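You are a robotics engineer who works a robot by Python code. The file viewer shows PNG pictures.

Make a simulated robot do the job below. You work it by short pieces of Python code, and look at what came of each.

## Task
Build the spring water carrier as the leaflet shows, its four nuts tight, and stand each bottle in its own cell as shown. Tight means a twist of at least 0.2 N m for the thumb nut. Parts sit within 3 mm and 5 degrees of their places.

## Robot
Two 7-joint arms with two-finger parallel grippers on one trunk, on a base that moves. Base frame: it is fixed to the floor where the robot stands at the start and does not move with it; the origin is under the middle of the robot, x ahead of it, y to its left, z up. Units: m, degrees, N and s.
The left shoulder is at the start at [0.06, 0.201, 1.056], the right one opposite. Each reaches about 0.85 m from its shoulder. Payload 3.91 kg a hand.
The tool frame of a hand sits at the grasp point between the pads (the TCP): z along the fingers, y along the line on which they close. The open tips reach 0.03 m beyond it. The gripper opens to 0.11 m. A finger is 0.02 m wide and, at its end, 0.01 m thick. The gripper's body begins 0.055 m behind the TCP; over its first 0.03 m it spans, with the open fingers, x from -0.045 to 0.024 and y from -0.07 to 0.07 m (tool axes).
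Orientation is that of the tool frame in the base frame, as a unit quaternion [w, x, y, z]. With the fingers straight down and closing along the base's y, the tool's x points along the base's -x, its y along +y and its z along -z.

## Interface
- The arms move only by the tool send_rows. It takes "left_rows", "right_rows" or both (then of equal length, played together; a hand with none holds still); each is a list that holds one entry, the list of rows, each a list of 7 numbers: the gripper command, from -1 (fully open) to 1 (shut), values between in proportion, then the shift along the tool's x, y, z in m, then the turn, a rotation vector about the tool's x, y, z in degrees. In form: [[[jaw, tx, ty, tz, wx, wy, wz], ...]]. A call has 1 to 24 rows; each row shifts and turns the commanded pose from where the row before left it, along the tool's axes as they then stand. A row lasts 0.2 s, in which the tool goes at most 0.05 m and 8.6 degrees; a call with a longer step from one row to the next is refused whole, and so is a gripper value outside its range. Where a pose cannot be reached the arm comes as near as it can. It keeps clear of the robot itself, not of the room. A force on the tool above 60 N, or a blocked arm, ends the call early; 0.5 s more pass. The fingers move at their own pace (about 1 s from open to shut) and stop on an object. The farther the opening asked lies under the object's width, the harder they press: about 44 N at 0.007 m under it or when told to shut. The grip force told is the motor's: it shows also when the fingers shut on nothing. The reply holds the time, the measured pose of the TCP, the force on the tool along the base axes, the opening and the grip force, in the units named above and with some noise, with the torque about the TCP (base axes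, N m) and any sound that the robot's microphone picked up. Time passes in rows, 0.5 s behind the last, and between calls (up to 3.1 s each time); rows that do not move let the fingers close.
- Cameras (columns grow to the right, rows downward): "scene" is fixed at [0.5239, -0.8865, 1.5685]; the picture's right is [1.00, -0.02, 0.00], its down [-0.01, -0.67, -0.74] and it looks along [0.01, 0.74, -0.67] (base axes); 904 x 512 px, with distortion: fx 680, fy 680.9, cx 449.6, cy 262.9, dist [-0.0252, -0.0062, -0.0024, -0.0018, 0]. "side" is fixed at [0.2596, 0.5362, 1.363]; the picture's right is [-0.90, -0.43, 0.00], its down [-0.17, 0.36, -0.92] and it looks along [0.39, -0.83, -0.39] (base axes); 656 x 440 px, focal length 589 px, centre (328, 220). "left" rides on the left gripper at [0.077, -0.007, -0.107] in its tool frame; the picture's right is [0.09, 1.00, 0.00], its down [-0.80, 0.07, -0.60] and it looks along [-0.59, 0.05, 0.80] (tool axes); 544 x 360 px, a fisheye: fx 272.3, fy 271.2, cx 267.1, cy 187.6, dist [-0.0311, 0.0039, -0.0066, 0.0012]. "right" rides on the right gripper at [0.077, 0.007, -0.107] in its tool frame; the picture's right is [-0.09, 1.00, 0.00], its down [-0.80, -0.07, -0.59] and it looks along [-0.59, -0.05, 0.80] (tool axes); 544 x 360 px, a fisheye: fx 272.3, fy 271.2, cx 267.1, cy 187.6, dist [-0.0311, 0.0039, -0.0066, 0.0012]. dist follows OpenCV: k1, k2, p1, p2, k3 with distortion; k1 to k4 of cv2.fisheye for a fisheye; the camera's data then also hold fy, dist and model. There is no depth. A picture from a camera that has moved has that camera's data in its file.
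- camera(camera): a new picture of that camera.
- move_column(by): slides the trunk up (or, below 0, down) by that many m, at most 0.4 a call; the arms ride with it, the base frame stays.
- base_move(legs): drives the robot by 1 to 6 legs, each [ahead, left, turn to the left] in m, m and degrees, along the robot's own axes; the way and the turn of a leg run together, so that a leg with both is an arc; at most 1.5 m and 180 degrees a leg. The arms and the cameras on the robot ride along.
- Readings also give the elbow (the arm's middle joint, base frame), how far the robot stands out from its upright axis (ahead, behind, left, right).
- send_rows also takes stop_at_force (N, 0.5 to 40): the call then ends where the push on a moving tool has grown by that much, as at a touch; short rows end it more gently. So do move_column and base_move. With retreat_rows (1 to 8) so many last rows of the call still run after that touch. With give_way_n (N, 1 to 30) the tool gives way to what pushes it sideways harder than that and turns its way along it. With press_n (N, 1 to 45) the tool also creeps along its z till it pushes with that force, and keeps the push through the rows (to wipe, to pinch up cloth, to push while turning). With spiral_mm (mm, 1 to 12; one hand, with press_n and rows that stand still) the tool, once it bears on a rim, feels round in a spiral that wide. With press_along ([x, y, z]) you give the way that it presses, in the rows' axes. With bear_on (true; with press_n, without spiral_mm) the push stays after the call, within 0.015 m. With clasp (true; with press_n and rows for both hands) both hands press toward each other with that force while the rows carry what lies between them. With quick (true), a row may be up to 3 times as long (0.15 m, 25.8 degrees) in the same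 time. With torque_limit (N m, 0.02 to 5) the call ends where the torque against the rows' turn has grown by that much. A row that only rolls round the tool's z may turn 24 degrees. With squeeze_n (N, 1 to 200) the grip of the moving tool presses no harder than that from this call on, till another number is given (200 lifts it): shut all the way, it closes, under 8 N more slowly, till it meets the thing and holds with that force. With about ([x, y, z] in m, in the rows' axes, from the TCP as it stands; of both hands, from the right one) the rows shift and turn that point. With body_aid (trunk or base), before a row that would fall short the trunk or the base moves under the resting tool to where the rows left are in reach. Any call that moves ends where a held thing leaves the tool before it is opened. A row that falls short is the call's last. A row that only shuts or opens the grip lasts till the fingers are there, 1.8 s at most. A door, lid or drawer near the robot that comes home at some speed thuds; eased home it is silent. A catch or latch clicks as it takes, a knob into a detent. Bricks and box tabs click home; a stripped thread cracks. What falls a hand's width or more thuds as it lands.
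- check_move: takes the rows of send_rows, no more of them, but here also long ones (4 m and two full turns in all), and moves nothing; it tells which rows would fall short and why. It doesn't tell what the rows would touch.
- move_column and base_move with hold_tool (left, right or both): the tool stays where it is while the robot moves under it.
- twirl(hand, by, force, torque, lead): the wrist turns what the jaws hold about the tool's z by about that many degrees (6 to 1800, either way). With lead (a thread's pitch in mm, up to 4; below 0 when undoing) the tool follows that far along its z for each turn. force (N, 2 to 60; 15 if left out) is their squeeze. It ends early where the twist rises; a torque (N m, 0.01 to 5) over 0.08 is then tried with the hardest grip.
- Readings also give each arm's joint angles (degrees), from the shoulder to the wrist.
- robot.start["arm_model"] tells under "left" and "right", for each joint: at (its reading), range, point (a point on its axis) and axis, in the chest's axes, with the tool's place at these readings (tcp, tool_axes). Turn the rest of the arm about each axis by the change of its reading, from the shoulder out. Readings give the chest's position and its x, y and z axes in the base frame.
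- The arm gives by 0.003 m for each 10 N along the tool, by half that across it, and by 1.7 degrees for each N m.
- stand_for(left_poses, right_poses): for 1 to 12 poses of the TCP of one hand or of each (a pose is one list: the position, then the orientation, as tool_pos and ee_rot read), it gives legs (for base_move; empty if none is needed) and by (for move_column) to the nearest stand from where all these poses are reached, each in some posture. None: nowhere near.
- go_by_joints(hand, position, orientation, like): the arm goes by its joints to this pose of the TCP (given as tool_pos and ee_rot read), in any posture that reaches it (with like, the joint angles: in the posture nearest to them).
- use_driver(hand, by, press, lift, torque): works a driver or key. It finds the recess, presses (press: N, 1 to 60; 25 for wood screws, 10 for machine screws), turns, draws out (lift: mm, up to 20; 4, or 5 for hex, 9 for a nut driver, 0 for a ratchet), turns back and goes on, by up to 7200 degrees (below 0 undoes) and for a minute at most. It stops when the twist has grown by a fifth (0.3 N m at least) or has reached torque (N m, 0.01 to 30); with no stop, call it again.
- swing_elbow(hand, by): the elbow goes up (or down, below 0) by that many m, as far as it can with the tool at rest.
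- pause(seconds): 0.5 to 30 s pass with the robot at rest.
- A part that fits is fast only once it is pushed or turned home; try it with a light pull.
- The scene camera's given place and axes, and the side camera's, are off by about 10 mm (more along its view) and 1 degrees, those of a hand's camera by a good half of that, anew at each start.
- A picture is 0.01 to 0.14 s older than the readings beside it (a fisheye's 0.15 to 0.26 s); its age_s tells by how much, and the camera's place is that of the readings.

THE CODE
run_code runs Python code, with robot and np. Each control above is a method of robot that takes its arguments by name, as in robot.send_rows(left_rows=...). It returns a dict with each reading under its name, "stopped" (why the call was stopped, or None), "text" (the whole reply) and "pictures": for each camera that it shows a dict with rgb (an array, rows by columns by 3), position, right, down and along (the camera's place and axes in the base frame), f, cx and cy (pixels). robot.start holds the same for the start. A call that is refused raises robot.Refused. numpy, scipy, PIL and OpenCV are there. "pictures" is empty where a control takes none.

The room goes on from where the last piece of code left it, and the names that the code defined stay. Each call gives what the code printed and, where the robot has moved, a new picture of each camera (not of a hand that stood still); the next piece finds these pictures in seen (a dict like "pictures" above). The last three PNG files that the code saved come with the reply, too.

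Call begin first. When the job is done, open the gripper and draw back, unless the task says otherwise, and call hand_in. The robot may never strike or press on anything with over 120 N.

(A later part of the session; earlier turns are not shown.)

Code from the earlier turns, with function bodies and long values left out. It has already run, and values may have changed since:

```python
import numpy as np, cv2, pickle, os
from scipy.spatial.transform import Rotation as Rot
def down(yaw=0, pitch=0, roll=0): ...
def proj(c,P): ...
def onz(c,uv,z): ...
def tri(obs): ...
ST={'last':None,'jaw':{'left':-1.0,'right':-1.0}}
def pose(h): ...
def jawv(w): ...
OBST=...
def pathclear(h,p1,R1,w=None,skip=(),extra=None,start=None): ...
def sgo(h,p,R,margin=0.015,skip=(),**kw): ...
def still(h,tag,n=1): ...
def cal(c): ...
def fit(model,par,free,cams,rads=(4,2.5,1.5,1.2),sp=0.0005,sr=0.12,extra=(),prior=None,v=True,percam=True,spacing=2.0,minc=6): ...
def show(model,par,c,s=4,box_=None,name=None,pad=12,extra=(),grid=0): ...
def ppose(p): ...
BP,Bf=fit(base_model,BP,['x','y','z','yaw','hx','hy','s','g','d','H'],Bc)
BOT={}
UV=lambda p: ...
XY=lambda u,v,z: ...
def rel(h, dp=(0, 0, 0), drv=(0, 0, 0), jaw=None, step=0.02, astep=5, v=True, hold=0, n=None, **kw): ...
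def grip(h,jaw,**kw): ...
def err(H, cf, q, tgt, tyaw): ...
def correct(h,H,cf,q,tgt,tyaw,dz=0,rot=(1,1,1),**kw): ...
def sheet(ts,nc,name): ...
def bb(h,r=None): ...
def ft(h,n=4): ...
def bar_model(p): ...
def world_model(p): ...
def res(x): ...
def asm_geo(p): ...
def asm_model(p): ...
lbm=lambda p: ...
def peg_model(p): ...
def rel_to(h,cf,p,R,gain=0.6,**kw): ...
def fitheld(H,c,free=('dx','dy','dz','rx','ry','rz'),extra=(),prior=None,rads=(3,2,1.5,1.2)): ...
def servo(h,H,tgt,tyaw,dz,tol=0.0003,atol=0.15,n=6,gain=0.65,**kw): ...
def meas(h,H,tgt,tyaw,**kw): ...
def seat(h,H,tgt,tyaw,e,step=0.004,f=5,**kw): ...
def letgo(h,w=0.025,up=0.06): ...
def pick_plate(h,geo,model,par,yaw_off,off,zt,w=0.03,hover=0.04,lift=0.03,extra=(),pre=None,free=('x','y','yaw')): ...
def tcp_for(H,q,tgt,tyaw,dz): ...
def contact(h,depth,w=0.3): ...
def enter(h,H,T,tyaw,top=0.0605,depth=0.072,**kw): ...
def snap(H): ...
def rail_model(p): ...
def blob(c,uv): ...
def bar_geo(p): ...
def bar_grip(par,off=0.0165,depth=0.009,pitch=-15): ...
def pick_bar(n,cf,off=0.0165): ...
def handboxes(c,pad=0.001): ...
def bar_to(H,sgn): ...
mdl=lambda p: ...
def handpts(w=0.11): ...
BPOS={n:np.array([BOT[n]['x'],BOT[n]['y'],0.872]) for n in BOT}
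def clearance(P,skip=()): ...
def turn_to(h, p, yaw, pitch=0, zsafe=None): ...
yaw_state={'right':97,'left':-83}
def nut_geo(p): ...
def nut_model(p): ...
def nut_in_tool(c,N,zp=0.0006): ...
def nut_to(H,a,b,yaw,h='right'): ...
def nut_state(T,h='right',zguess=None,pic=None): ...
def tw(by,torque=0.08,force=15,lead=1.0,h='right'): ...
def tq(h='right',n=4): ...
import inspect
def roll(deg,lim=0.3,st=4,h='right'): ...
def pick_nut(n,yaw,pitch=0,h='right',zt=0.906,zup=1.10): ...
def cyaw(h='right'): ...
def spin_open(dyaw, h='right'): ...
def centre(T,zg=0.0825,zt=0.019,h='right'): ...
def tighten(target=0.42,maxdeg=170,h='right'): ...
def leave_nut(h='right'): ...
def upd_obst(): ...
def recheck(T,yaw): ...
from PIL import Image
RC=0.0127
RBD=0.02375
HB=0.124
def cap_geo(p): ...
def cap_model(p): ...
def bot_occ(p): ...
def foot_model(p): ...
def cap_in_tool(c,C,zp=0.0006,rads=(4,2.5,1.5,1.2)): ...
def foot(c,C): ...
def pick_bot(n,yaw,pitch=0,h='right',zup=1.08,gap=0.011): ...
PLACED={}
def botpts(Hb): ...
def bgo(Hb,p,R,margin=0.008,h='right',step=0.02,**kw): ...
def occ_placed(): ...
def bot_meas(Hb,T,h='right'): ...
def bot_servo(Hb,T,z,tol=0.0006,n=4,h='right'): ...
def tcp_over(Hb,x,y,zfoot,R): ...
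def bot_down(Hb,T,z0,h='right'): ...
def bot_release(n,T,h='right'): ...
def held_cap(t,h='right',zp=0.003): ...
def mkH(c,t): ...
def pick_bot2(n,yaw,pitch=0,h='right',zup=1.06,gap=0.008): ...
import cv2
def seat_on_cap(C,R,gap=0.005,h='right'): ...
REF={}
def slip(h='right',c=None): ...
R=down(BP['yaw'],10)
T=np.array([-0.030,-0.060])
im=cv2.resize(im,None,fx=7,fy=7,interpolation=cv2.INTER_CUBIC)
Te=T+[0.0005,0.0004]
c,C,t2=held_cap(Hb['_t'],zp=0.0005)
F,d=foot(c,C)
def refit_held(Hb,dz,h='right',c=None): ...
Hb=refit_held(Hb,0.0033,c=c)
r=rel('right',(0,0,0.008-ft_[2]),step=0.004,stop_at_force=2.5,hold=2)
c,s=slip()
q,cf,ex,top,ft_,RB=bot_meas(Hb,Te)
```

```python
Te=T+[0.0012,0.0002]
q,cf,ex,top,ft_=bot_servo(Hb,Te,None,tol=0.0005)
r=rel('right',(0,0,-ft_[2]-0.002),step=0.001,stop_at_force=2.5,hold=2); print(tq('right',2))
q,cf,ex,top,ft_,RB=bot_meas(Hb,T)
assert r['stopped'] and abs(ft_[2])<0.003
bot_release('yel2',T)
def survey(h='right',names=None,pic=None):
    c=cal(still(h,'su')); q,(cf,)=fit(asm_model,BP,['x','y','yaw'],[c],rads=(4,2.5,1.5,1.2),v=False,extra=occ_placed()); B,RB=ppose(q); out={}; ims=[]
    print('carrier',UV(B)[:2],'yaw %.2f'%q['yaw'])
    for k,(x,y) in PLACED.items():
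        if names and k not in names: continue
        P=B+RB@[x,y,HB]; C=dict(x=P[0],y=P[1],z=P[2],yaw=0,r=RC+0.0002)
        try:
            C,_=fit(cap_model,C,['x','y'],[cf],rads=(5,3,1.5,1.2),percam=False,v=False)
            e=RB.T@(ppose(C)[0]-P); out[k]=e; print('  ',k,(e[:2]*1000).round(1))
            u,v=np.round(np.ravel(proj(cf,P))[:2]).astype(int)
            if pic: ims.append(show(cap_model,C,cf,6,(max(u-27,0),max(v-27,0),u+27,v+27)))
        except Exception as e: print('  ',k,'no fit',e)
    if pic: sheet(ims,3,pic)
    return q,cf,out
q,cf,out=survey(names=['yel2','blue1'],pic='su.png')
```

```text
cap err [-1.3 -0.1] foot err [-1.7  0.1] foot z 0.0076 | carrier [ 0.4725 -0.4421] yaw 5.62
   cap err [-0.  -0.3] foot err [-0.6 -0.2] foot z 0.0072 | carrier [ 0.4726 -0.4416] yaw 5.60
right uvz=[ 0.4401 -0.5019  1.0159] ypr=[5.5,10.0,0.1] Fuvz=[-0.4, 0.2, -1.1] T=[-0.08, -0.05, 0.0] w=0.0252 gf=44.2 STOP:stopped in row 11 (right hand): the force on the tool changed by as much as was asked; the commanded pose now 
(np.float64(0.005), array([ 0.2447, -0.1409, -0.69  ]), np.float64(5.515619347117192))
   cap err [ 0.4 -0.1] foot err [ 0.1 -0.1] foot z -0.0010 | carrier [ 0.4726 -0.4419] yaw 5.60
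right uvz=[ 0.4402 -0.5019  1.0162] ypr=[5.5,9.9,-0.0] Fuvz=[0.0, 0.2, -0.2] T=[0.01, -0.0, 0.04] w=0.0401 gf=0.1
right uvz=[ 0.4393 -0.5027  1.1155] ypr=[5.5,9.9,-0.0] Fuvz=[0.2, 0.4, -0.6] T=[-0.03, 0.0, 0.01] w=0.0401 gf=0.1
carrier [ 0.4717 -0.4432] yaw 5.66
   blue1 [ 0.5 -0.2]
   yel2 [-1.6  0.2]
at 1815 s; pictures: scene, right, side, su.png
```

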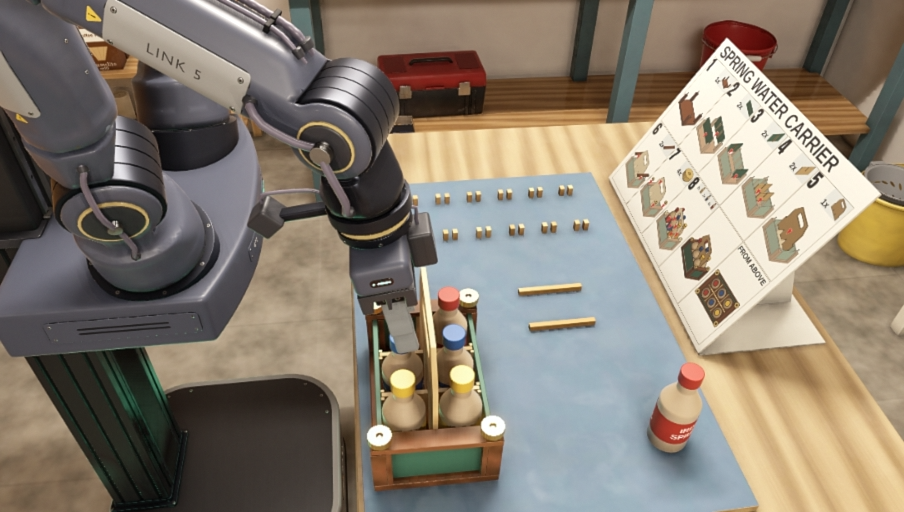

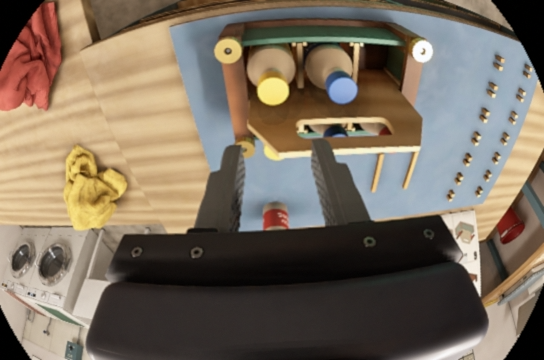

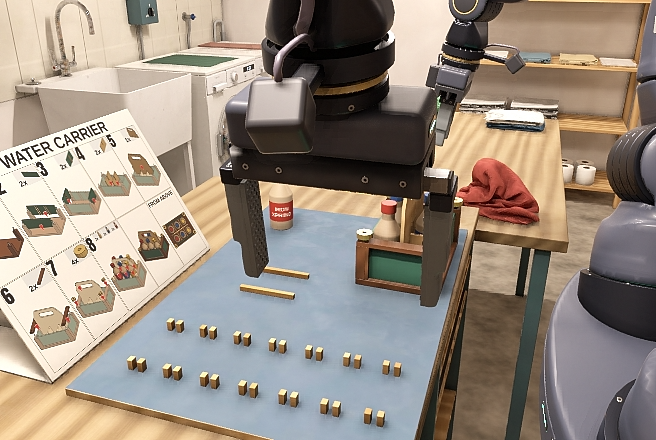

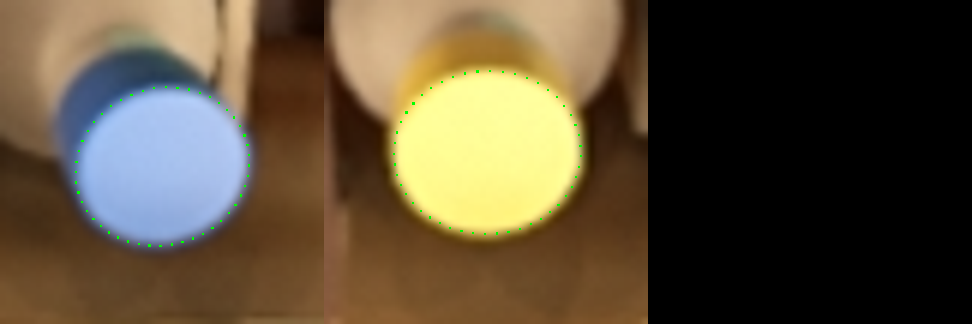

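```python
assert sgo('right',XY(0.50,-0.52,1.13),down(0,10))
assert sgo('right',XY(0.68,-0.50,1.09),down(-13,10))
R=down(-13,10); C=dict(x=BOT['red2']['x'],y=BOT['red2']['y'],z=0.996,yaw=0,r=RC); p=ppose(C)[0]-R[:,2]*0.005
assert sgo('right',p+[0,0,0.04],R,margin=0.005,jaw=jawv(0.042),step=0.02)
c,C,t=seat_on_cap(C,R)
r=rel('right',(0,0,0.007),step=0.001,stop_at_force=12,hold=3); c,s=slip(); print(r['right_mean force'],r['right_joint angles'])
assert abs(s)<=2 and r['right_mean force'][2]<-1.6
BPOS.pop('red2',None)
for i in range(4):
    r=rel('right',(-0.042,0.012,0),step=0.004,stop_at_force=3,hold=2); c,s=slip()
    if r['stopped'] or abs(s)>2: break
```

```text
right p=[ 0.5595 -0.4559  1.1291] ypr=[-0.2,10.1,0.1] F=[-0.8, -0.5, 0.2] T=[0.0, 0.02, -0.03] w=0.0401 gf=0.1
right p=[ 0.7364 -0.4123  1.0899] ypr=[-12.8,9.9,0.3] F=[0.6, -0.4, 0.3] T=[0.0, 0.01, 0.02] w=0.0401 gf=0.0
right p=[ 0.8106 -0.426   1.0408] ypr=[-13.1,10.1,-0.2] F=[0.2, -0.5, -0.1] T=[-0.01, 0.01, -0.01] w=0.0422 gf=0.2
   move [  1.6  -0.3 -40.4] [ 0.25 -0.05  0.18]
right uvz=[ 0.7541 -0.524   1.0019] ypr=[-13.1,10.1,-0.2] Fuvz=[-0.0, 0.3, 0.0] T=[-0.0, -0.01, 0.02] w=0.0422 gf=0.0
   cap in tool [0.0002 0.0006 0.0055]
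   cap in tool [0.0003 0.0007 0.0055]
   cap in tool [-0.0005 -0.      0.0057]
right uvz=[ 0.7536 -0.5217  1.0006] ypr=[-13.1,9.9,-0.4] Fuvz=[-0.1, -0.0, 0.1] T=[0.02, 0.03, -0.02] w=0.0253 gf=43.8
   gripped [-0.001   0.0001  0.0055]
right uvz=[ 0.7539 -0.5232  1.0088] ypr=[-13.1,9.9,-0.4] Fuvz=[-0.0, -0.1, -2.3] T=[-0.02, -0.02, 0.01] w=0.0253 gf=44.4
   slip px 0 0 score 1.00 w 0.0253
[0.0, -0.07, -2.32] [9.0, 63.6, -31.8, 31.3, 10.1, 70.9, -3.1]
right uvz=[ 0.7112 -0.5094  1.0088] ypr=[-13.1,9.9,-0.4] Fuvz=[-0.3, 0.3, -2.4] T=[-0.01, 0.02, 0.02] w=0.0253 gf=43.8
   slip px 0 0 score 0.99 w 0.0253
right uvz=[ 0.6696 -0.4983  1.0099] ypr=[-13.1,9.9,-0.4] Fuvz=[0.2, 0.0, -2.4] T=[0.02, -0.01, -0.02] w=0.0253 gf=44.3
   slip px 0 0 score 0.98 w 0.0252
right uvz=[ 0.6262 -0.4878  1.0082] ypr=[-13.1,9.9,-0.4] Fuvz=[-0.3, -0.2, -2.3] T=[-0.02, -0.01, 0.01] w=0.0252 gf=43.7
   slip px -1 -1 score 0.95 w 0.0252
right uvz=[ 0.5862 -0.4749  1.0101] ypr=[-13.1,9.9,-0.4] Fuvz=[0.2, 0.2, -2.4] T=[0.01, -0.02, 0.01] w=0.0252 gf=44.4
   slip px -1 -1 score 0.92 w 0.0252
at 1846 s; pictures: scene, right, side
```

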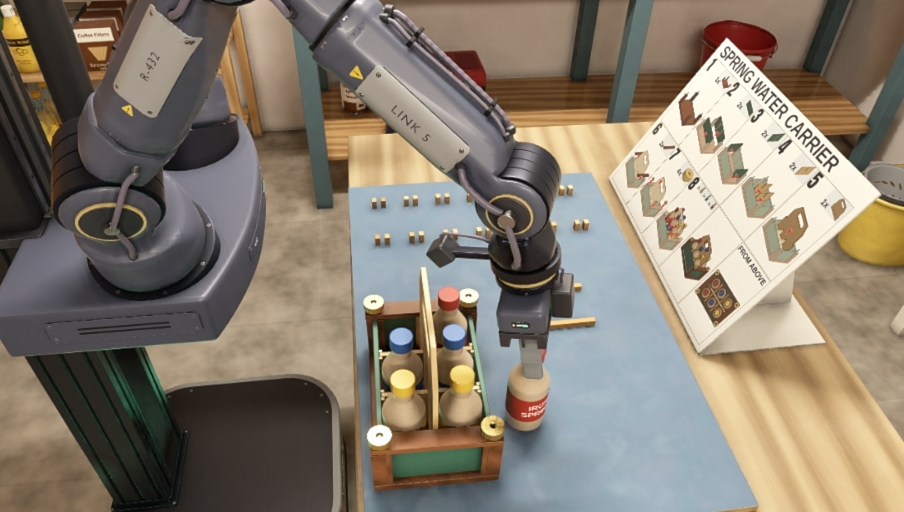

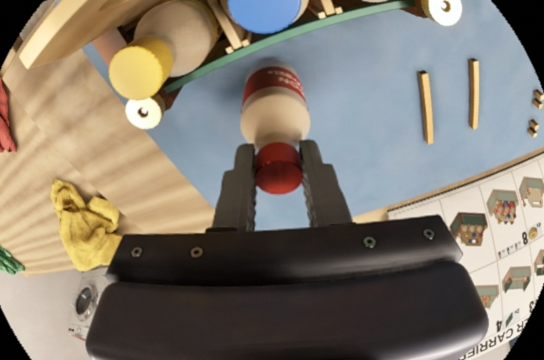

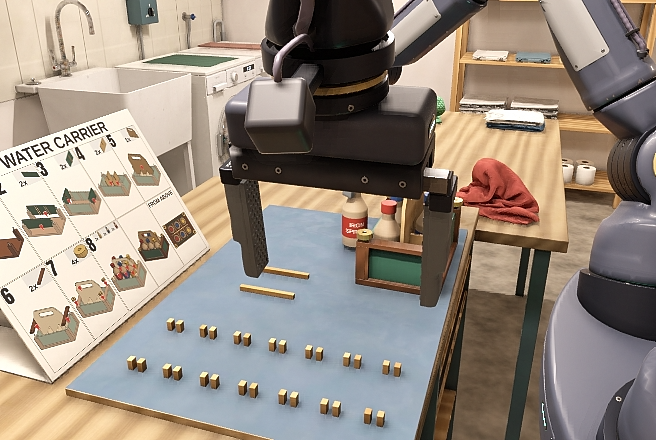

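```python
c,C,t2=held_cap(REF['t'],zp=0.001); F,d=foot(c,C); print(t2,d); Hb=mkH(c,t2); REF['img']=c['rgb'].copy()
R=down(BP['yaw'],10)
for uv in ((0.585,-0.38),(0.583,-0.285),(0.51,-0.283),(0.445,-0.283)):
    bgo(Hb,XY(uv[0],uv[1],1.012),R,step=0.008,margin=0.005); c,s=slip(); assert abs(s)<=3; REF['img']=c['rgb'].copy()
r=rel('right',(0,0,-0.014),step=0.001,stop_at_force=3,hold=2); print(tq('right',2)); assert r['stopped']
p,R0=pose('right'); P=p+R0@Hb['_t']
grip('right',jawv(0.042))
r=rel('right',(0,0,0.04),step=0.008,stop_at_force=3,hold=1)
```

```text
[-0.001   0.0002  0.0055] [-3.6632 -3.44  ]
right p=[ 0.625  -0.3065  1.011 ] ypr=[5.6,10.0,0.4] F=[0.0, 0.1, -1.9] T=[0.03, -0.01, -0.01] w=0.0252 gf=44.0
   slip px 1 0 score 0.94 w 0.0252
right p=[ 0.6138 -0.2114  1.0129] ypr=[5.9,10.1,-0.5] F=[0.8, 0.6, -2.0] T=[0.01, 0.01, 0.02] w=0.0252 gf=44.0
   slip px -1 0 score 0.96 w 0.0252
right p=[ 0.5387 -0.2189  1.0112] ypr=[5.6,10.1,0.1] F=[0.3, -0.1, -2.9] T=[-0.01, 0.0, 0.01] w=0.0252 gf=44.5
   slip px 0 0 score 0.97 w 0.0252
right p=[ 0.4786 -0.2264  1.0124] ypr=[5.6,10.1,0.1] F=[0.5, -0.7, -3.3] T=[0.01, 0.01, -0.02] w=0.0252 gf=43.6
   slip px 0 0 score 0.99 w 0.0252
right uvz=[ 0.4465 -0.2831  1.0014] ypr=[5.6,10.1,0.1] Fuvz=[0.0, 0.1, -1.4] T=[-0.01, 0.02, 0.01] w=0.0252 gf=43.6 STOP:stopped in row 15 (right hand): the force on the tool changed by as much as was asked; the commanded pose now 
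(np.float64(-0.01), array([-0.0277,  0.759 , -1.355 ]), np.float64(5.747610517392057))
right uvz=[ 0.4467 -0.2836  1.0013] ypr=[5.4,10.0,0.2] Fuvz=[0.1, 0.1, -0.7] T=[-0.02, 0.03, 0.03] w=0.0423 gf=0.1
right uvz=[ 0.4453 -0.2838  1.0403] ypr=[5.4,10.0,0.2] Fuvz=[0.2, -0.3, -0.9] T=[-0.02, 0.02, 0.02] w=0.0423 gf=0.0
at 1869 s; pictures: scene, right, side
```

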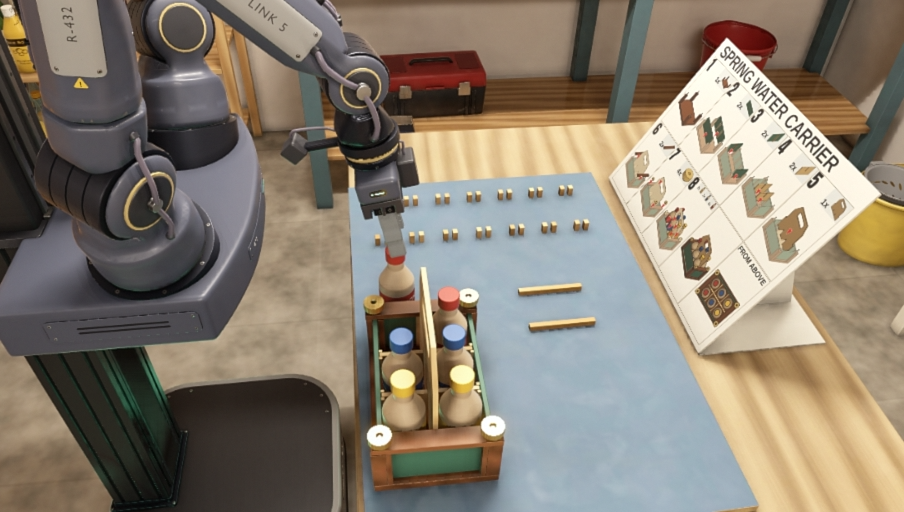

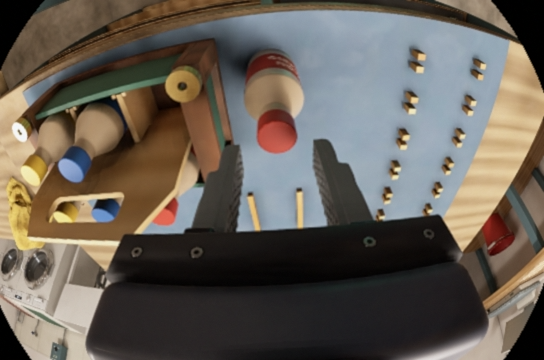

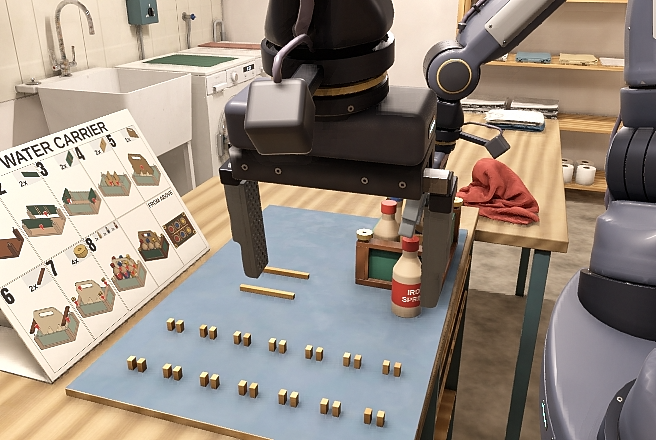

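```python
R=down(BP['yaw']); C=dict(x=P[0],y=P[1],z=0.996,yaw=0,r=RC)
assert sgo('right',[P[0],P[1],1.04],R,margin=0.005,step=0.02)
c,C,t=seat_on_cap(C,R,gap=0.006)
r=rel('right',(0,0,0.007),step=0.001,stop_at_force=12,hold=3); c,s=slip(); print(r['right_mean force'])
assert abs(s)<=1 and r['right_mean force'][2]<-1.6
c,C,t2=held_cap(REF['t'],zp=0.0005); F,d=foot(c,C); print(t2,d); Hb=mkH(c,t2)
T=np.array([-0.030,0.060])
bgo(Hb,tcp_over(Hb,-0.036,0.153,0.02,R),R,step=0.008,margin=0.004); c,s=slip(); assert abs(s)<=2
bgo(Hb,tcp_over(Hb,-0.038,0.153,0.100,R),R,step=0.012); c,s=slip(); assert abs(s)<=2
bgo(Hb,tcp_over(Hb,-0.040,0.063,0.100,R),R,step=0.012); c,s=slip(); assert abs(s)<=2
REF['img']=c['rgb'].copy()
q,cf,ex,top,ft_=bot_servo(Hb,T,0.078,tol=0.0008)
c,C,t2=held_cap(Hb['_t'],zp=0.0005); F,d=foot(c,C); print(t2,d); c,s=slip(c=c)
sheet([show(asm_model,q,cf,3,(50,0,450,260),extra=ex),show(foot_model,F,c,4,(205,45,345,205))],2,'ns.png')
```

```text
right p=[ 0.4796 -0.2247  1.0415] ypr=[6.0,-0.1,0.1] F=[0.5, -0.1, 1.1] T=[0.04, 0.02, 0.01] w=0.0423 gf=0.0
   move [ -1.4   0.1 -39.2] [-0.08 -0.03 -0.35]
right uvz=[ 0.4488 -0.2826  1.0019] ypr=[5.4,-0.0,0.0] Fuvz=[-0.1, 0.0, -0.2] T=[-0.02, -0.03, 0.0] w=0.0423 gf=0.1
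   cap in tool [-0.0002  0.0003  0.0058]
right uvz=[ 0.4485 -0.2828  1.0022] ypr=[5.4,0.2,-0.2] Fuvz=[-0.3, -0.1, 0.6] T=[-0.04, -0.01, 0.0] w=0.025 gf=43.5
   gripped [-0.0006  0.0006  0.006 ]
right uvz=[ 0.4482 -0.2836  1.0088] ypr=[5.4,0.2,-0.1] Fuvz=[-0.5, 0.0, -2.2] T=[-0.03, 0.0, 0.0] w=0.025 gf=44.2
   slip px 0 0 score 1.00 w 0.025
[-0.45, -0.04, -2.19]
[-0.0006  0.0005  0.006 ] [ 1.0164 -1.4635]
right p=[ 0.473  -0.2323  1.0331] ypr=[5.5,-0.3,0.0] F=[-0.2, 0.3, -2.0] T=[0.0, -0.03, -0.02] w=0.025 gf=43.6
   slip px 0 0 score 0.99 w 0.025
right p=[ 0.4691 -0.2329  1.1022] ypr=[5.7,-0.0,0.0] F=[0.8, -0.5, -0.3] T=[0.03, -0.01, -0.02] w=0.0 gf=30.4 STOP:stopped in row 7 (right hand): the held thing left the tool; the commanded pose is now the measured one
   slip px 3 -2 score 0.57 w 0.0
right p=[ 0.4755 -0.3217  1.1125] ypr=[5.8,-0.0,-0.1] F=[0.4, 0.0, -0.2] T=[0.01, 0.0, 0.0] w=0.0 gf=29.8
   slip px -6 -30 score -0.31 w 0.0
Traceback (most recent call last):
  File "code137", line 11, in <module>
    bgo(Hb,tcp_over(Hb,-0.040,0.063,0.100,R),R,step=0.012); c,s=slip(); assert abs(s)<=2
                                                                               ^^^^^^^^^
AssertionError
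at 1887 s; pictures: scene, right, side
```

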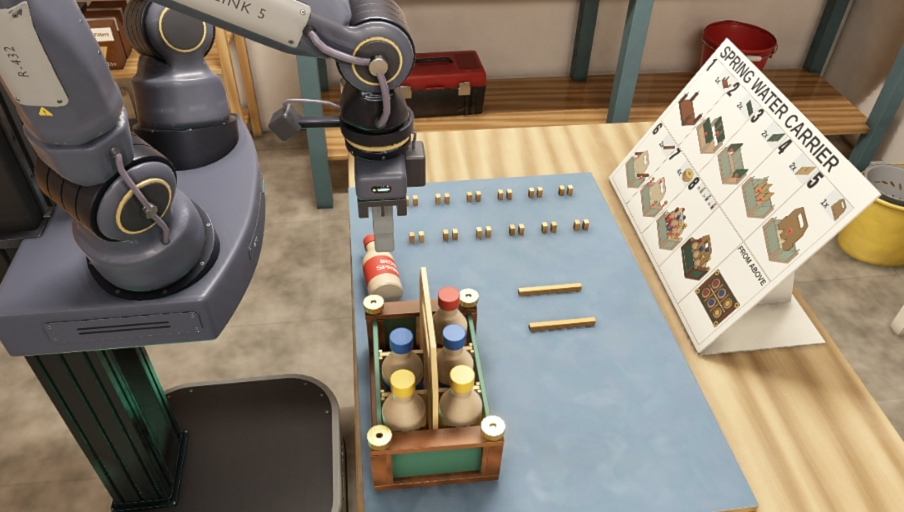

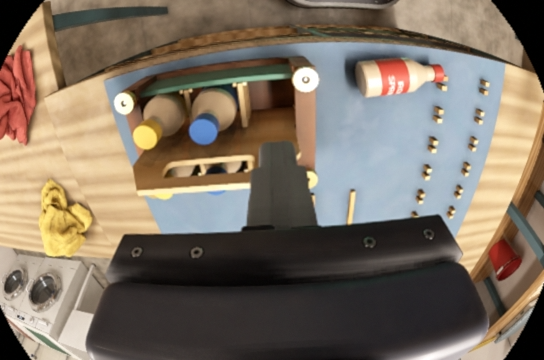

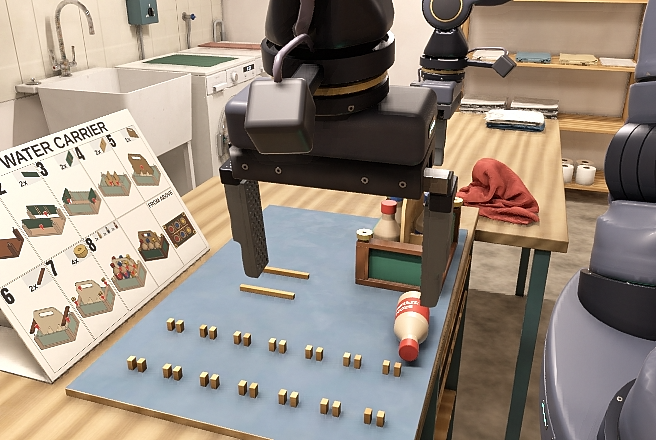

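```python
a=seen['right']; 
c1=cal(still('right','l1')); t1=ST['last']['time']
s1=robot.camera(camera='side')['pictures']['side']
im=np.concatenate([a['rgb'][30:130,330:480],c1['rgb'][30:130,330:480]],1)
im=cv2.resize(im,None,fx=6,fy=6,interpolation=cv2.INTER_CUBIC); Image.fromarray(im).save('v.png')
im=cv2.resize(s1['rgb'][260:400,350:480],None,fx=6,fy=6,interpolation=cv2.INTER_CUBIC); Image.fromarray(im).save('v2.png')
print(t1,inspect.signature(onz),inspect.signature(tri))
print(UV(onz(c1,(360,77),0.872+RBD)),UV(onz(c1,(443,74),0.872+RBD)))
```

```text
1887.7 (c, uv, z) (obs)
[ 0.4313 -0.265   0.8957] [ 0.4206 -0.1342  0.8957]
at 1888 s; pictures: scene, side, v.png, v2.png
```

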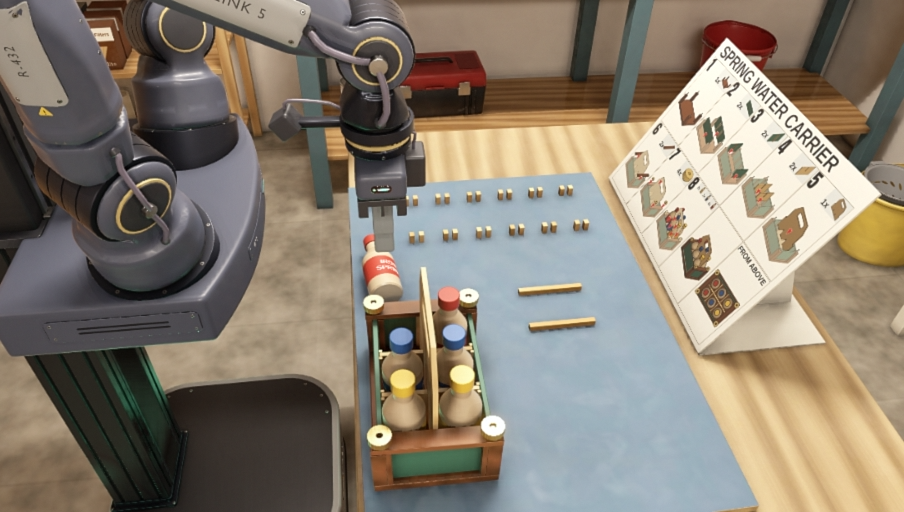

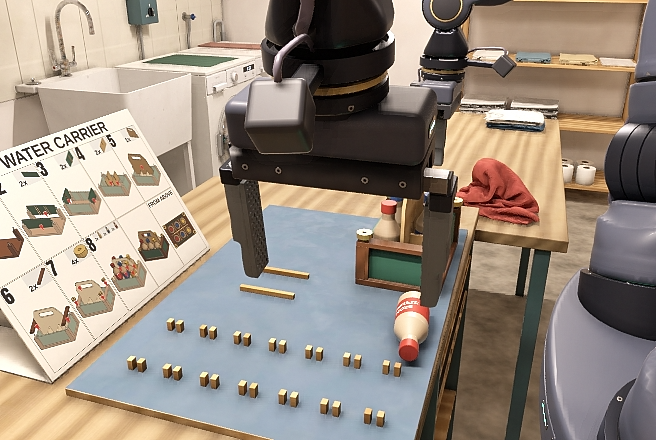

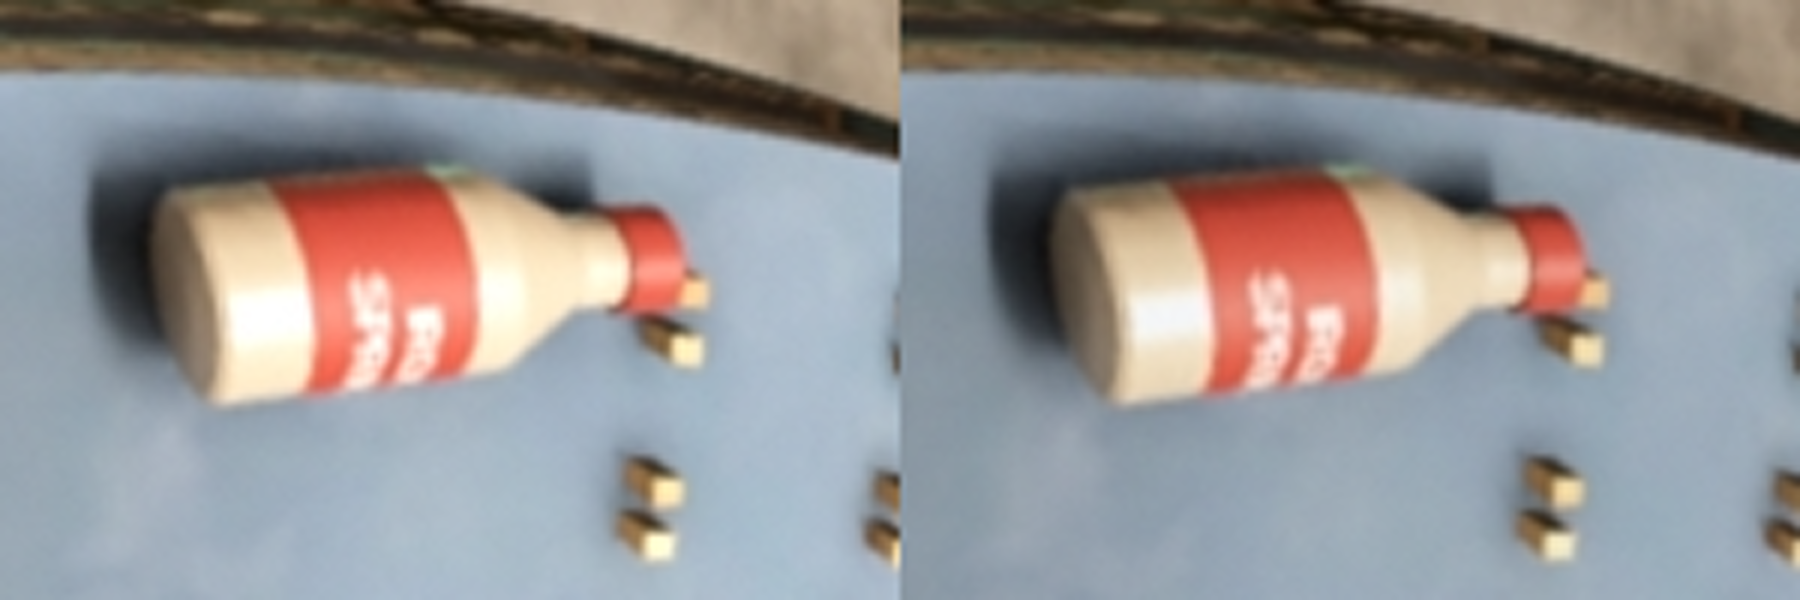

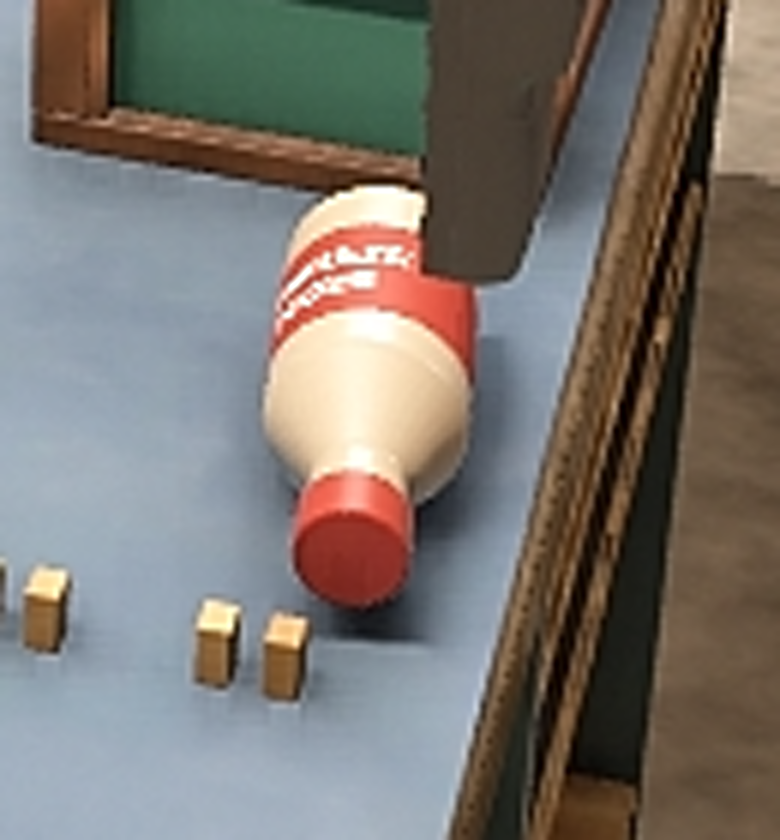

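```python
def chkpath(h,ws):
    p0,R0=pose(h); rows=[]
    for p,R in ws:
        rows.append([ST['jaw'][h],*(R0.T@(np.asarray(p)-p0)),*Rot.from_matrix(R0.T@R).as_rotvec(degrees=True)]); p0,R0=np.asarray(p),R
    return robot.check_move(**{h+'_rows':[[list(map(float,r)) for r in rows]]})['text']
g=XY(0.4275,-0.219,0.896)
for yf,uv in ((-150,(0.63,-0.19)),(-165,(0.62,-0.20)),(-173,(0.62,-0.20))):
    ws=[(g+[0,0,0.2],down(-40,10)),(g+[0,0,0.14],down(-78,30)),(g,down(-78,30)),(XY(0.52,-0.21,0.905),down(-78,30)),(XY(0.55,-0.20,0.905),down(-120,30)),(XY(uv[0]-0.05,uv[1],0.905),down(yf,30)),(XY(uv[0]-0.03,uv[1],0.925),down(yf,0)),(XY(uv[0]-0.01,uv[1],0.93),down(yf,-30)),(XY(uv[0],uv[1],0.92),down(yf,-60))]
    print(yf,chkpath('right',ws))
    print([clearance(handpts(0.075)@R.T+p,skip=('mat',)) for p,R in ws])
print([(k,UV(np.array([*OBST[k][:2],0]))[:2].round(3)) for k in OBST if k.startswith('peg') and k.endswith('-1')])
```

```text
-150 every row is in reach
[(0.1208, 'st-11'), (0.0963, 'st-11'), (0.0582, 'peg1-1'), (0.0608, 'bars'), (0.0366, 'peg1-1'), (0.0144, 'peg2-1'), (0.0159, 'peg3-1'), (0.0192, 'peg3-1'), (0.0168, 'peg4-1')]
-165 every row is in reach
[(0.1208, 'st-11'), (0.0963, 'st-11'), (0.0582, 'peg1-1'), (0.0608, 'bars'), (0.0366, 'peg1-1'), (0.0219, 'peg2-1'), (0.0237, 'bars'), (0.0182, 'bars'), (0.0169, 'bars')]
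-173 every row is in reach
[(0.1208, 'st-11'), (0.0963, 'st-11'), (0.0582, 'peg1-1'), (0.0608, 'bars'), (0.0366, 'peg1-1'), (0.0229, 'peg3-1'), (0.0254, 'peg3-1'), (0.0195, 'bars'), (0.0151, 'bars')]
[('peg0-1', array([ 0.437, -0.123])), ('peg1-1', array([ 0.491, -0.123])), ('peg2-1', array([ 0.545, -0.123])), ('peg3-1', array([ 0.599, -0.123])), ('peg4-1', array([ 0.653, -0.123])), ('peg5-1', array([ 0.707, -0.123])), ('peg6-1', array([ 0.761, -0.123]))]
at 1888 s; pictures: scene, side
```

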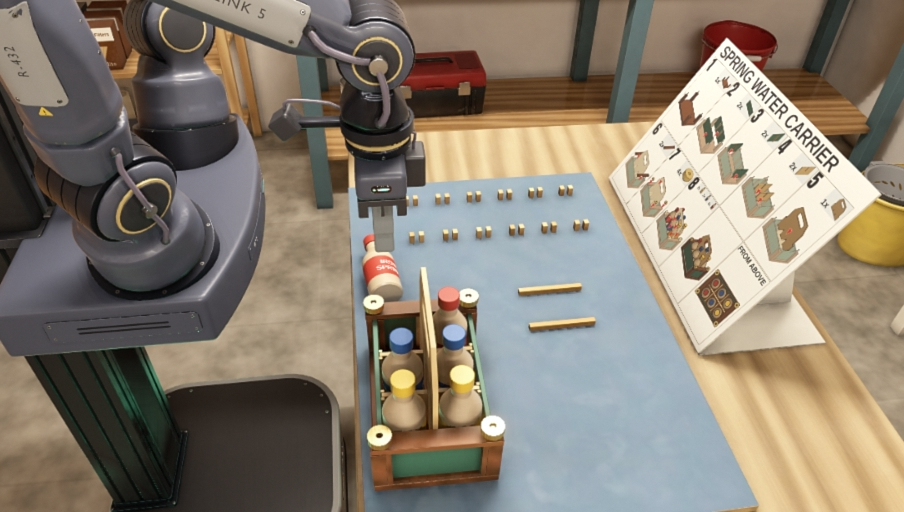

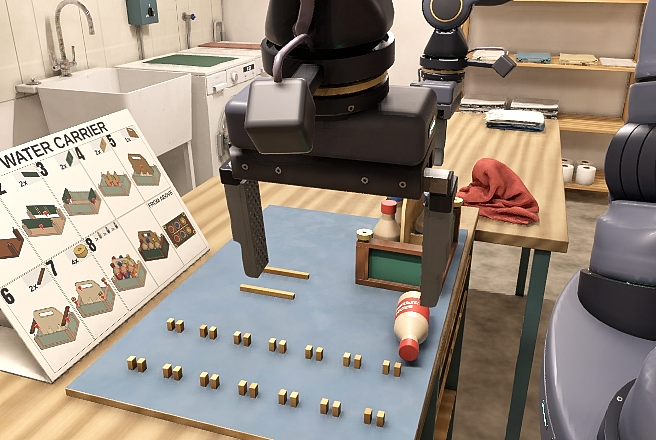

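```python
CAMP=[None]
def lying_model(p):
    a=np.radians(p['yaw']); d=np.array([np.cos(a),np.sin(a),0]); A=np.array([p['x'],p['y'],p['z']]); s=np.array([-d[1],d[0],0]); up=np.array([0,0,1.])
    w=CAMP[0]-A; w=w-d*(w@d); D=np.linalg.norm(w); w/=D; n=np.cross(d,w); E=[]
    for r,s0,s1 in ((RBD,0.004,0.068),(RC,0.110,0.122)):
        al=np.arccos(r/D)
        for sg in (-1,1):
            o=r*(np.cos(al)*w+sg*np.sin(al)*n); E.append((A+o+d*s0,A+o+d*s1))
    def arc(r,sx,f):
        for t in np.linspace(0,2*np.pi,48,endpoint=False):
            o=np.cos(t)*w+np.sin(t)*n; T_=(-np.sin(t)*w+np.cos(t)*n)*0.0005
            if f(np.cos(t)): E.append((A+d*sx+r*o-T_,A+d*sx+r*o+T_))
    arc(RBD,0,lambda c_:c_>0.3); arc(RC,HB,lambda c_:c_>0.2); arc(RC,0.108,lambda c_:c_>0.3)
    return np.array(E),[]
def fit_lying(c,L,rads=(8,5,3,1.5,1.2),pic='v.png'):
    CAMP[0]=c['position']; L,_=fit(lying_model,L,['x','y','yaw'],[c],rads=rads,percam=False,v=False)
    print('foot uv',UV(np.array([L['x'],L['y'],0]))[:2],'dir',round(L['yaw'],2))
    if pic: sheet([show(lying_model,L,c,4,(150,0,410,240))],1,pic)
    return L
f=XY(0.431,-0.262,0.872+RBD); L=dict(x=f[0],y=f[1],z=f[2],yaw=101.7)
assert sgo('right',XY(0.43,-0.24,1.11),down(-40,10),jaw=jawv(0.08))
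R=down(-78.3,30)
assert sgo('right',g-R[:,2]*0.05+[0,0,0.06],R,step=0.02)
yaw_state['right']=-78.3
c=cal(still('right','ly')); L=fit_lying(c,L)
```

```text
right p=[ 0.4567 -0.1861  1.111 ] ypr=[-40.2,9.9,0.2] F=[0.0, -0.4, 0.2] T=[0.0, -0.02, -0.01] w=0.0796 gf=0.1
right p=[ 0.4474 -0.1416  0.9989] ypr=[-78.7,30.1,0.1] F=[0.6, -0.4, 0.6] T=[0.01, 0.02, -0.01] w=0.0796 gf=0.0
foot uv [ 0.4346 -0.265 ] dir 104.14
at 1893 s; pictures: scene, right, side, v.png
```

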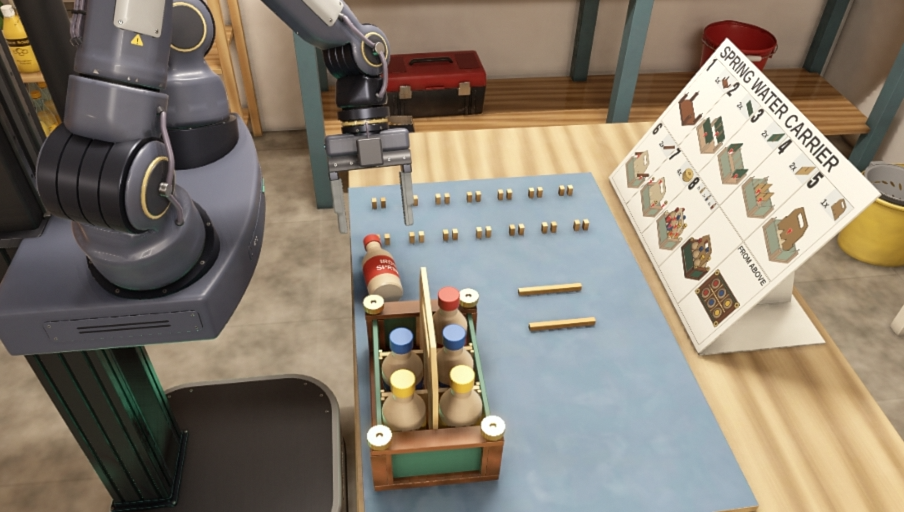

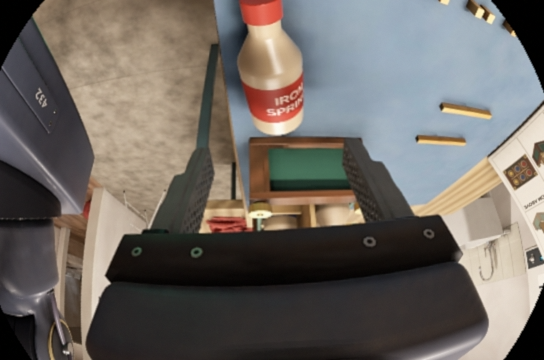

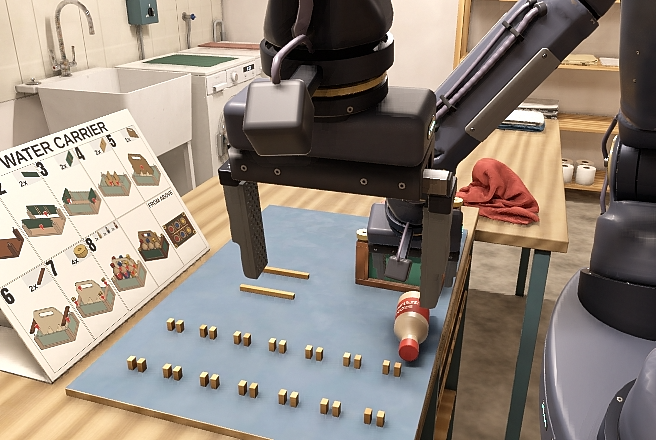

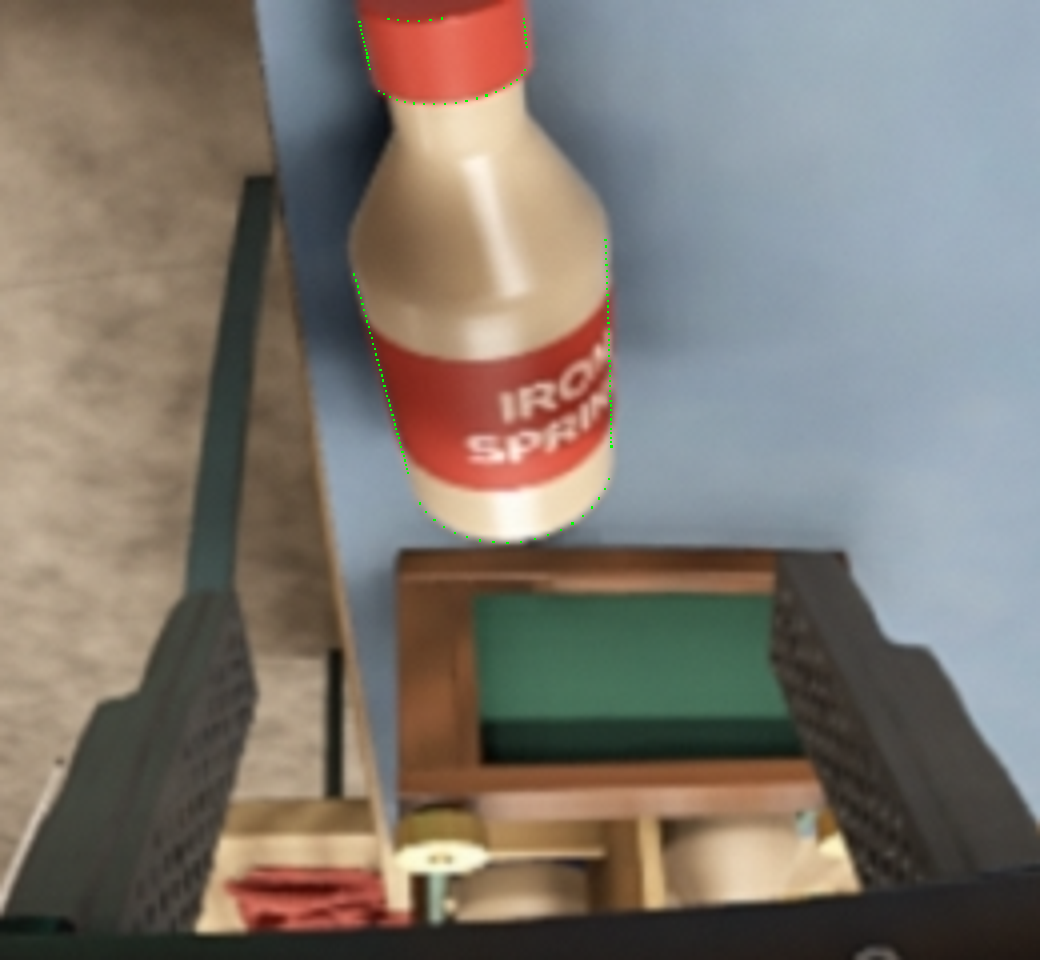

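```python
def gp(L,R,s=0.044,short=0.014):
    a=np.radians(L['yaw']); return np.array([L['x'],L['y'],L['z']])+s*np.array([np.cos(a),np.sin(a),0])-R[:,2]*short
R=down(L['yaw']-180,30); p=gp(L,R)
print(pathclear('right',p,R,w=0.075,skip=('mat',)), clearance(handpts(0.075)@R.T+p))
r=rel_to('right',c,p+[0,0,0.045],R,step=0.01,stop_at_force=2,hold=2,jaw=jawv(0.072)); assert not r['stopped']
c=cal(still('right','ly')); L=fit_lying(c,L,rads=(3,2,1.5,1.2),pic=None); R=down(L['yaw']-180,30); p=gp(L,R)
r=rel_to('right',c,p,R,step=0.005,stop_at_force=2,hold=2); assert not r['stopped']
for i in range(3):
    c=cal(still('right','ly')); L=fit_lying(c,L,rads=(3,2,1.5,1.2)); e=c['eR'].T@(gp(L,R)-c['ep']); print((e*1000).round(1))
    if abs(e[1])<0.0008: break
    rel('right',UV(c['eR']@[0,e[1]*0.7,0]),hold=2,v=False)
```

```text
(0.0641, 'peg1-1') (0.0049, 'mat')
   move [  2.  -20.3 -45.9] [0.06 0.01 2.74]
right uvz=[ 0.4269 -0.2142  0.9535] ypr=[-75.9,30.3,-0.2] Fuvz=[0.2, -0.2, -0.2] T=[0.01, -0.02, -0.02] w=0.0718 gf=0.1
foot uv [ 0.4337 -0.2646] dir 104.17
   move [  0.3  -0.7 -45.6] [ 0.27 -0.07  0.15]
right uvz=[ 0.4281 -0.2145  0.9071] ypr=[-75.5,29.9,0.0] Fuvz=[-0.0, 0.1, -0.7] T=[0.02, -0.0, -0.02] w=0.0718 gf=0.0
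foot uv [ 0.4335 -0.2645] dir 103.94
[-0.1  0.4 -0.2]
at 1899 s; pictures: scene, right, side, v.png
```

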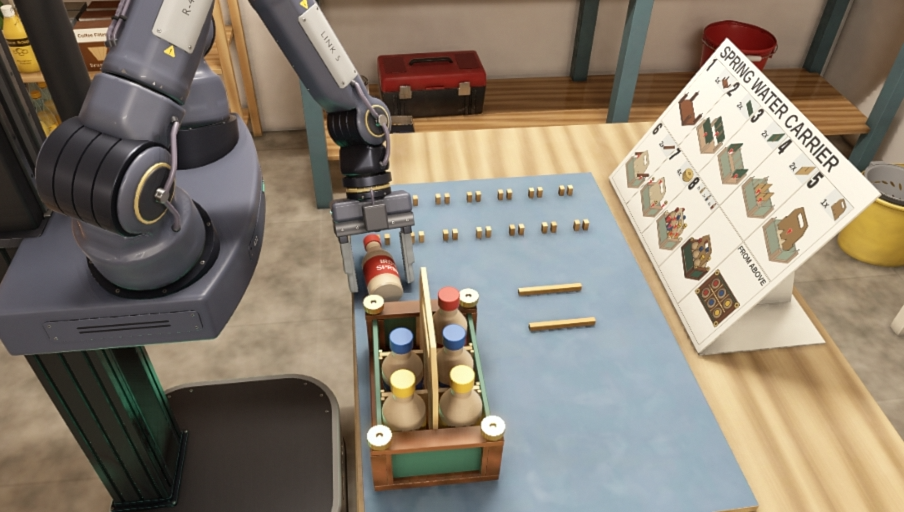

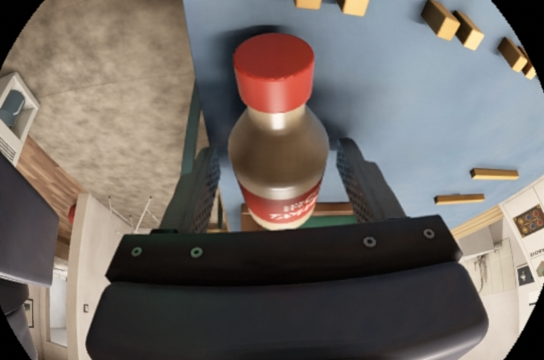

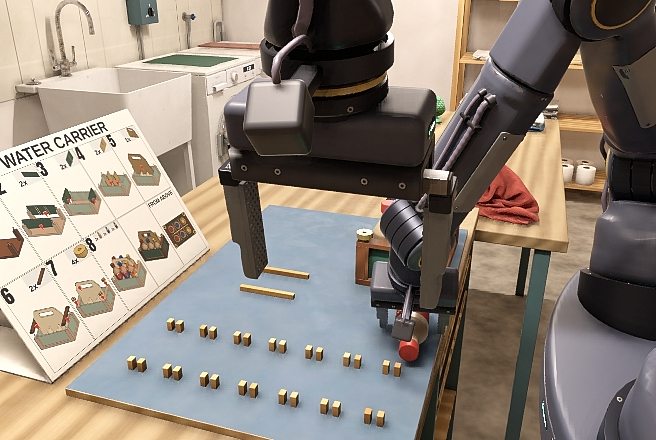

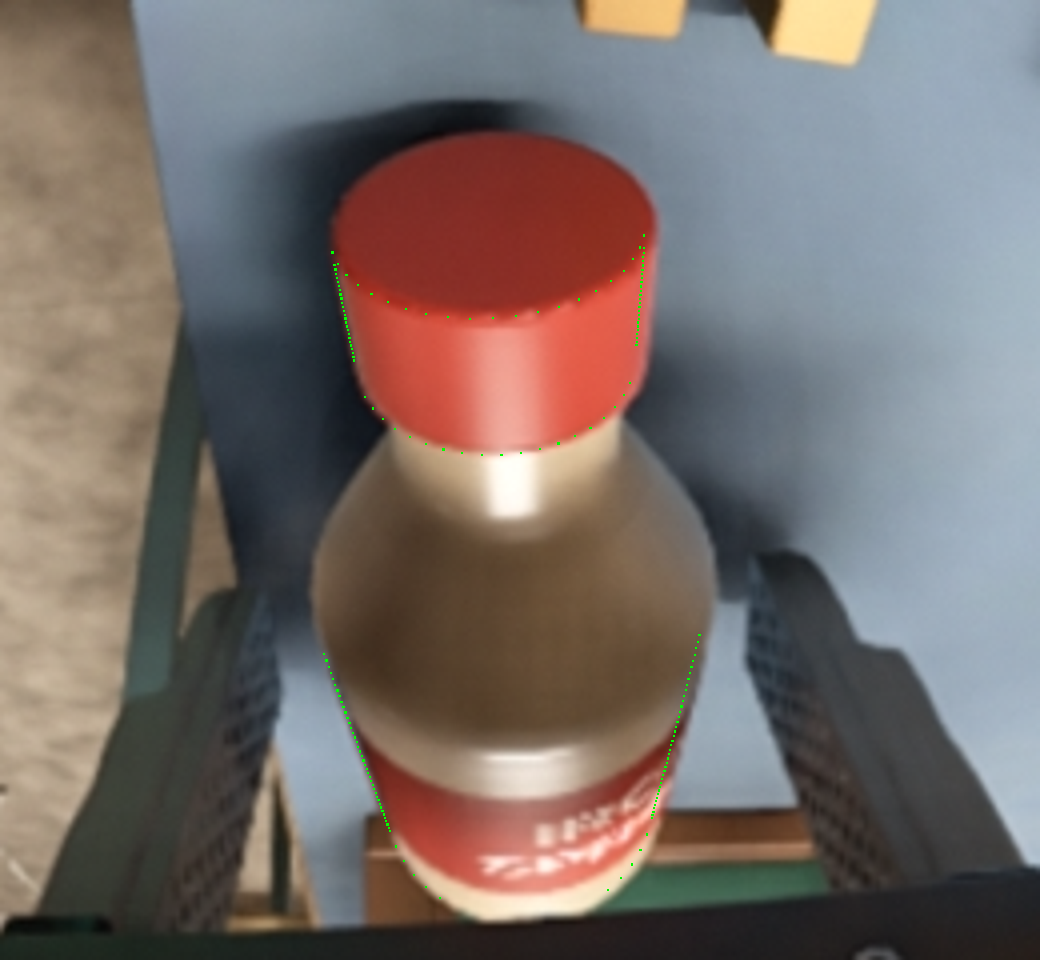

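```python
grip('right',1.0,squeeze_n=35); print(tq('right',2))
c=cal(still('right','ly')); L=fit_lying(c,L,rads=(3,2,1.5,1.2),pic=None)
a=np.radians(L['yaw']); d=np.array([np.cos(a),np.sin(a),0]); s_=np.array([-d[1],d[0],0]); RBo=np.stack([s_,np.cross(d,s_),d],1)
top=np.array([L['x'],L['y'],L['z']])+d*HB
HL={'_geo':bot_occ,'_t':c['eR'].T@(top-c['ep']),'_R':c['eR'].T@RBo,'dx':0,'dy':0,'dz':0,'rx':0,'ry':0,'rz':0}
print(HL['_t'],HL['_R'][:,2],np.linalg.det(RBo))
img0=c['rgb'].copy()
r=rel('right',(0,0,0.011),step=0.002,stop_at_force=12,hold=3); print(r['right_mean force']); assert not r['stopped'] and r['right_mean force'][2]<-1.6
r=rel('right',(0.085,-0.008,0),step=0.005,stop_at_force=4,hold=2); assert not r['stopped']
c=cal(still('right','ly'))
im=cv2.resize(np.concatenate([img0[20:240,200:350],c['rgb'][20:240,200:350]],1),None,fx=4,fy=4,interpolation=cv2.INTER_CUBIC)
for y in range(0,im.shape[0],60): im[y,::6]=(0,255,0)
Image.fromarray(im).save('v.png')
```

```text
right uvz=[ 0.4286 -0.2145  0.9072] ypr=[-75.4,30.0,-0.3] Fuvz=[0.3, -0.3, 0.4] T=[0.02, 0.01, -0.01] w=0.047 gf=31.2
(np.float64(0.015), array([ 0.6612, -0.6051,  1.21  ]), np.float64(-75.36796676928587))
foot uv [ 0.4339 -0.2641] dir 104.1
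[ 0.0696  0.0004 -0.027 ] [ 0.8665  0.0066 -0.4992] 1.0
right uvz=[ 0.4275 -0.2147  0.9178] ypr=[-75.4,30.0,-0.3] Fuvz=[0.0, -0.0, -2.3] T=[-0.01, -0.02, 0.0] w=0.047 gf=31.6
[0.01, -0.04, -2.28]
right uvz=[ 0.5127 -0.2229  0.9174] ypr=[-75.4,30.0,-0.3] Fuvz=[-0.0, 0.0, -2.6] T=[-0.0, -0.02, -0.02] w=0.047 gf=31.9
at 1909 s; pictures: scene, right, side, v.png
```

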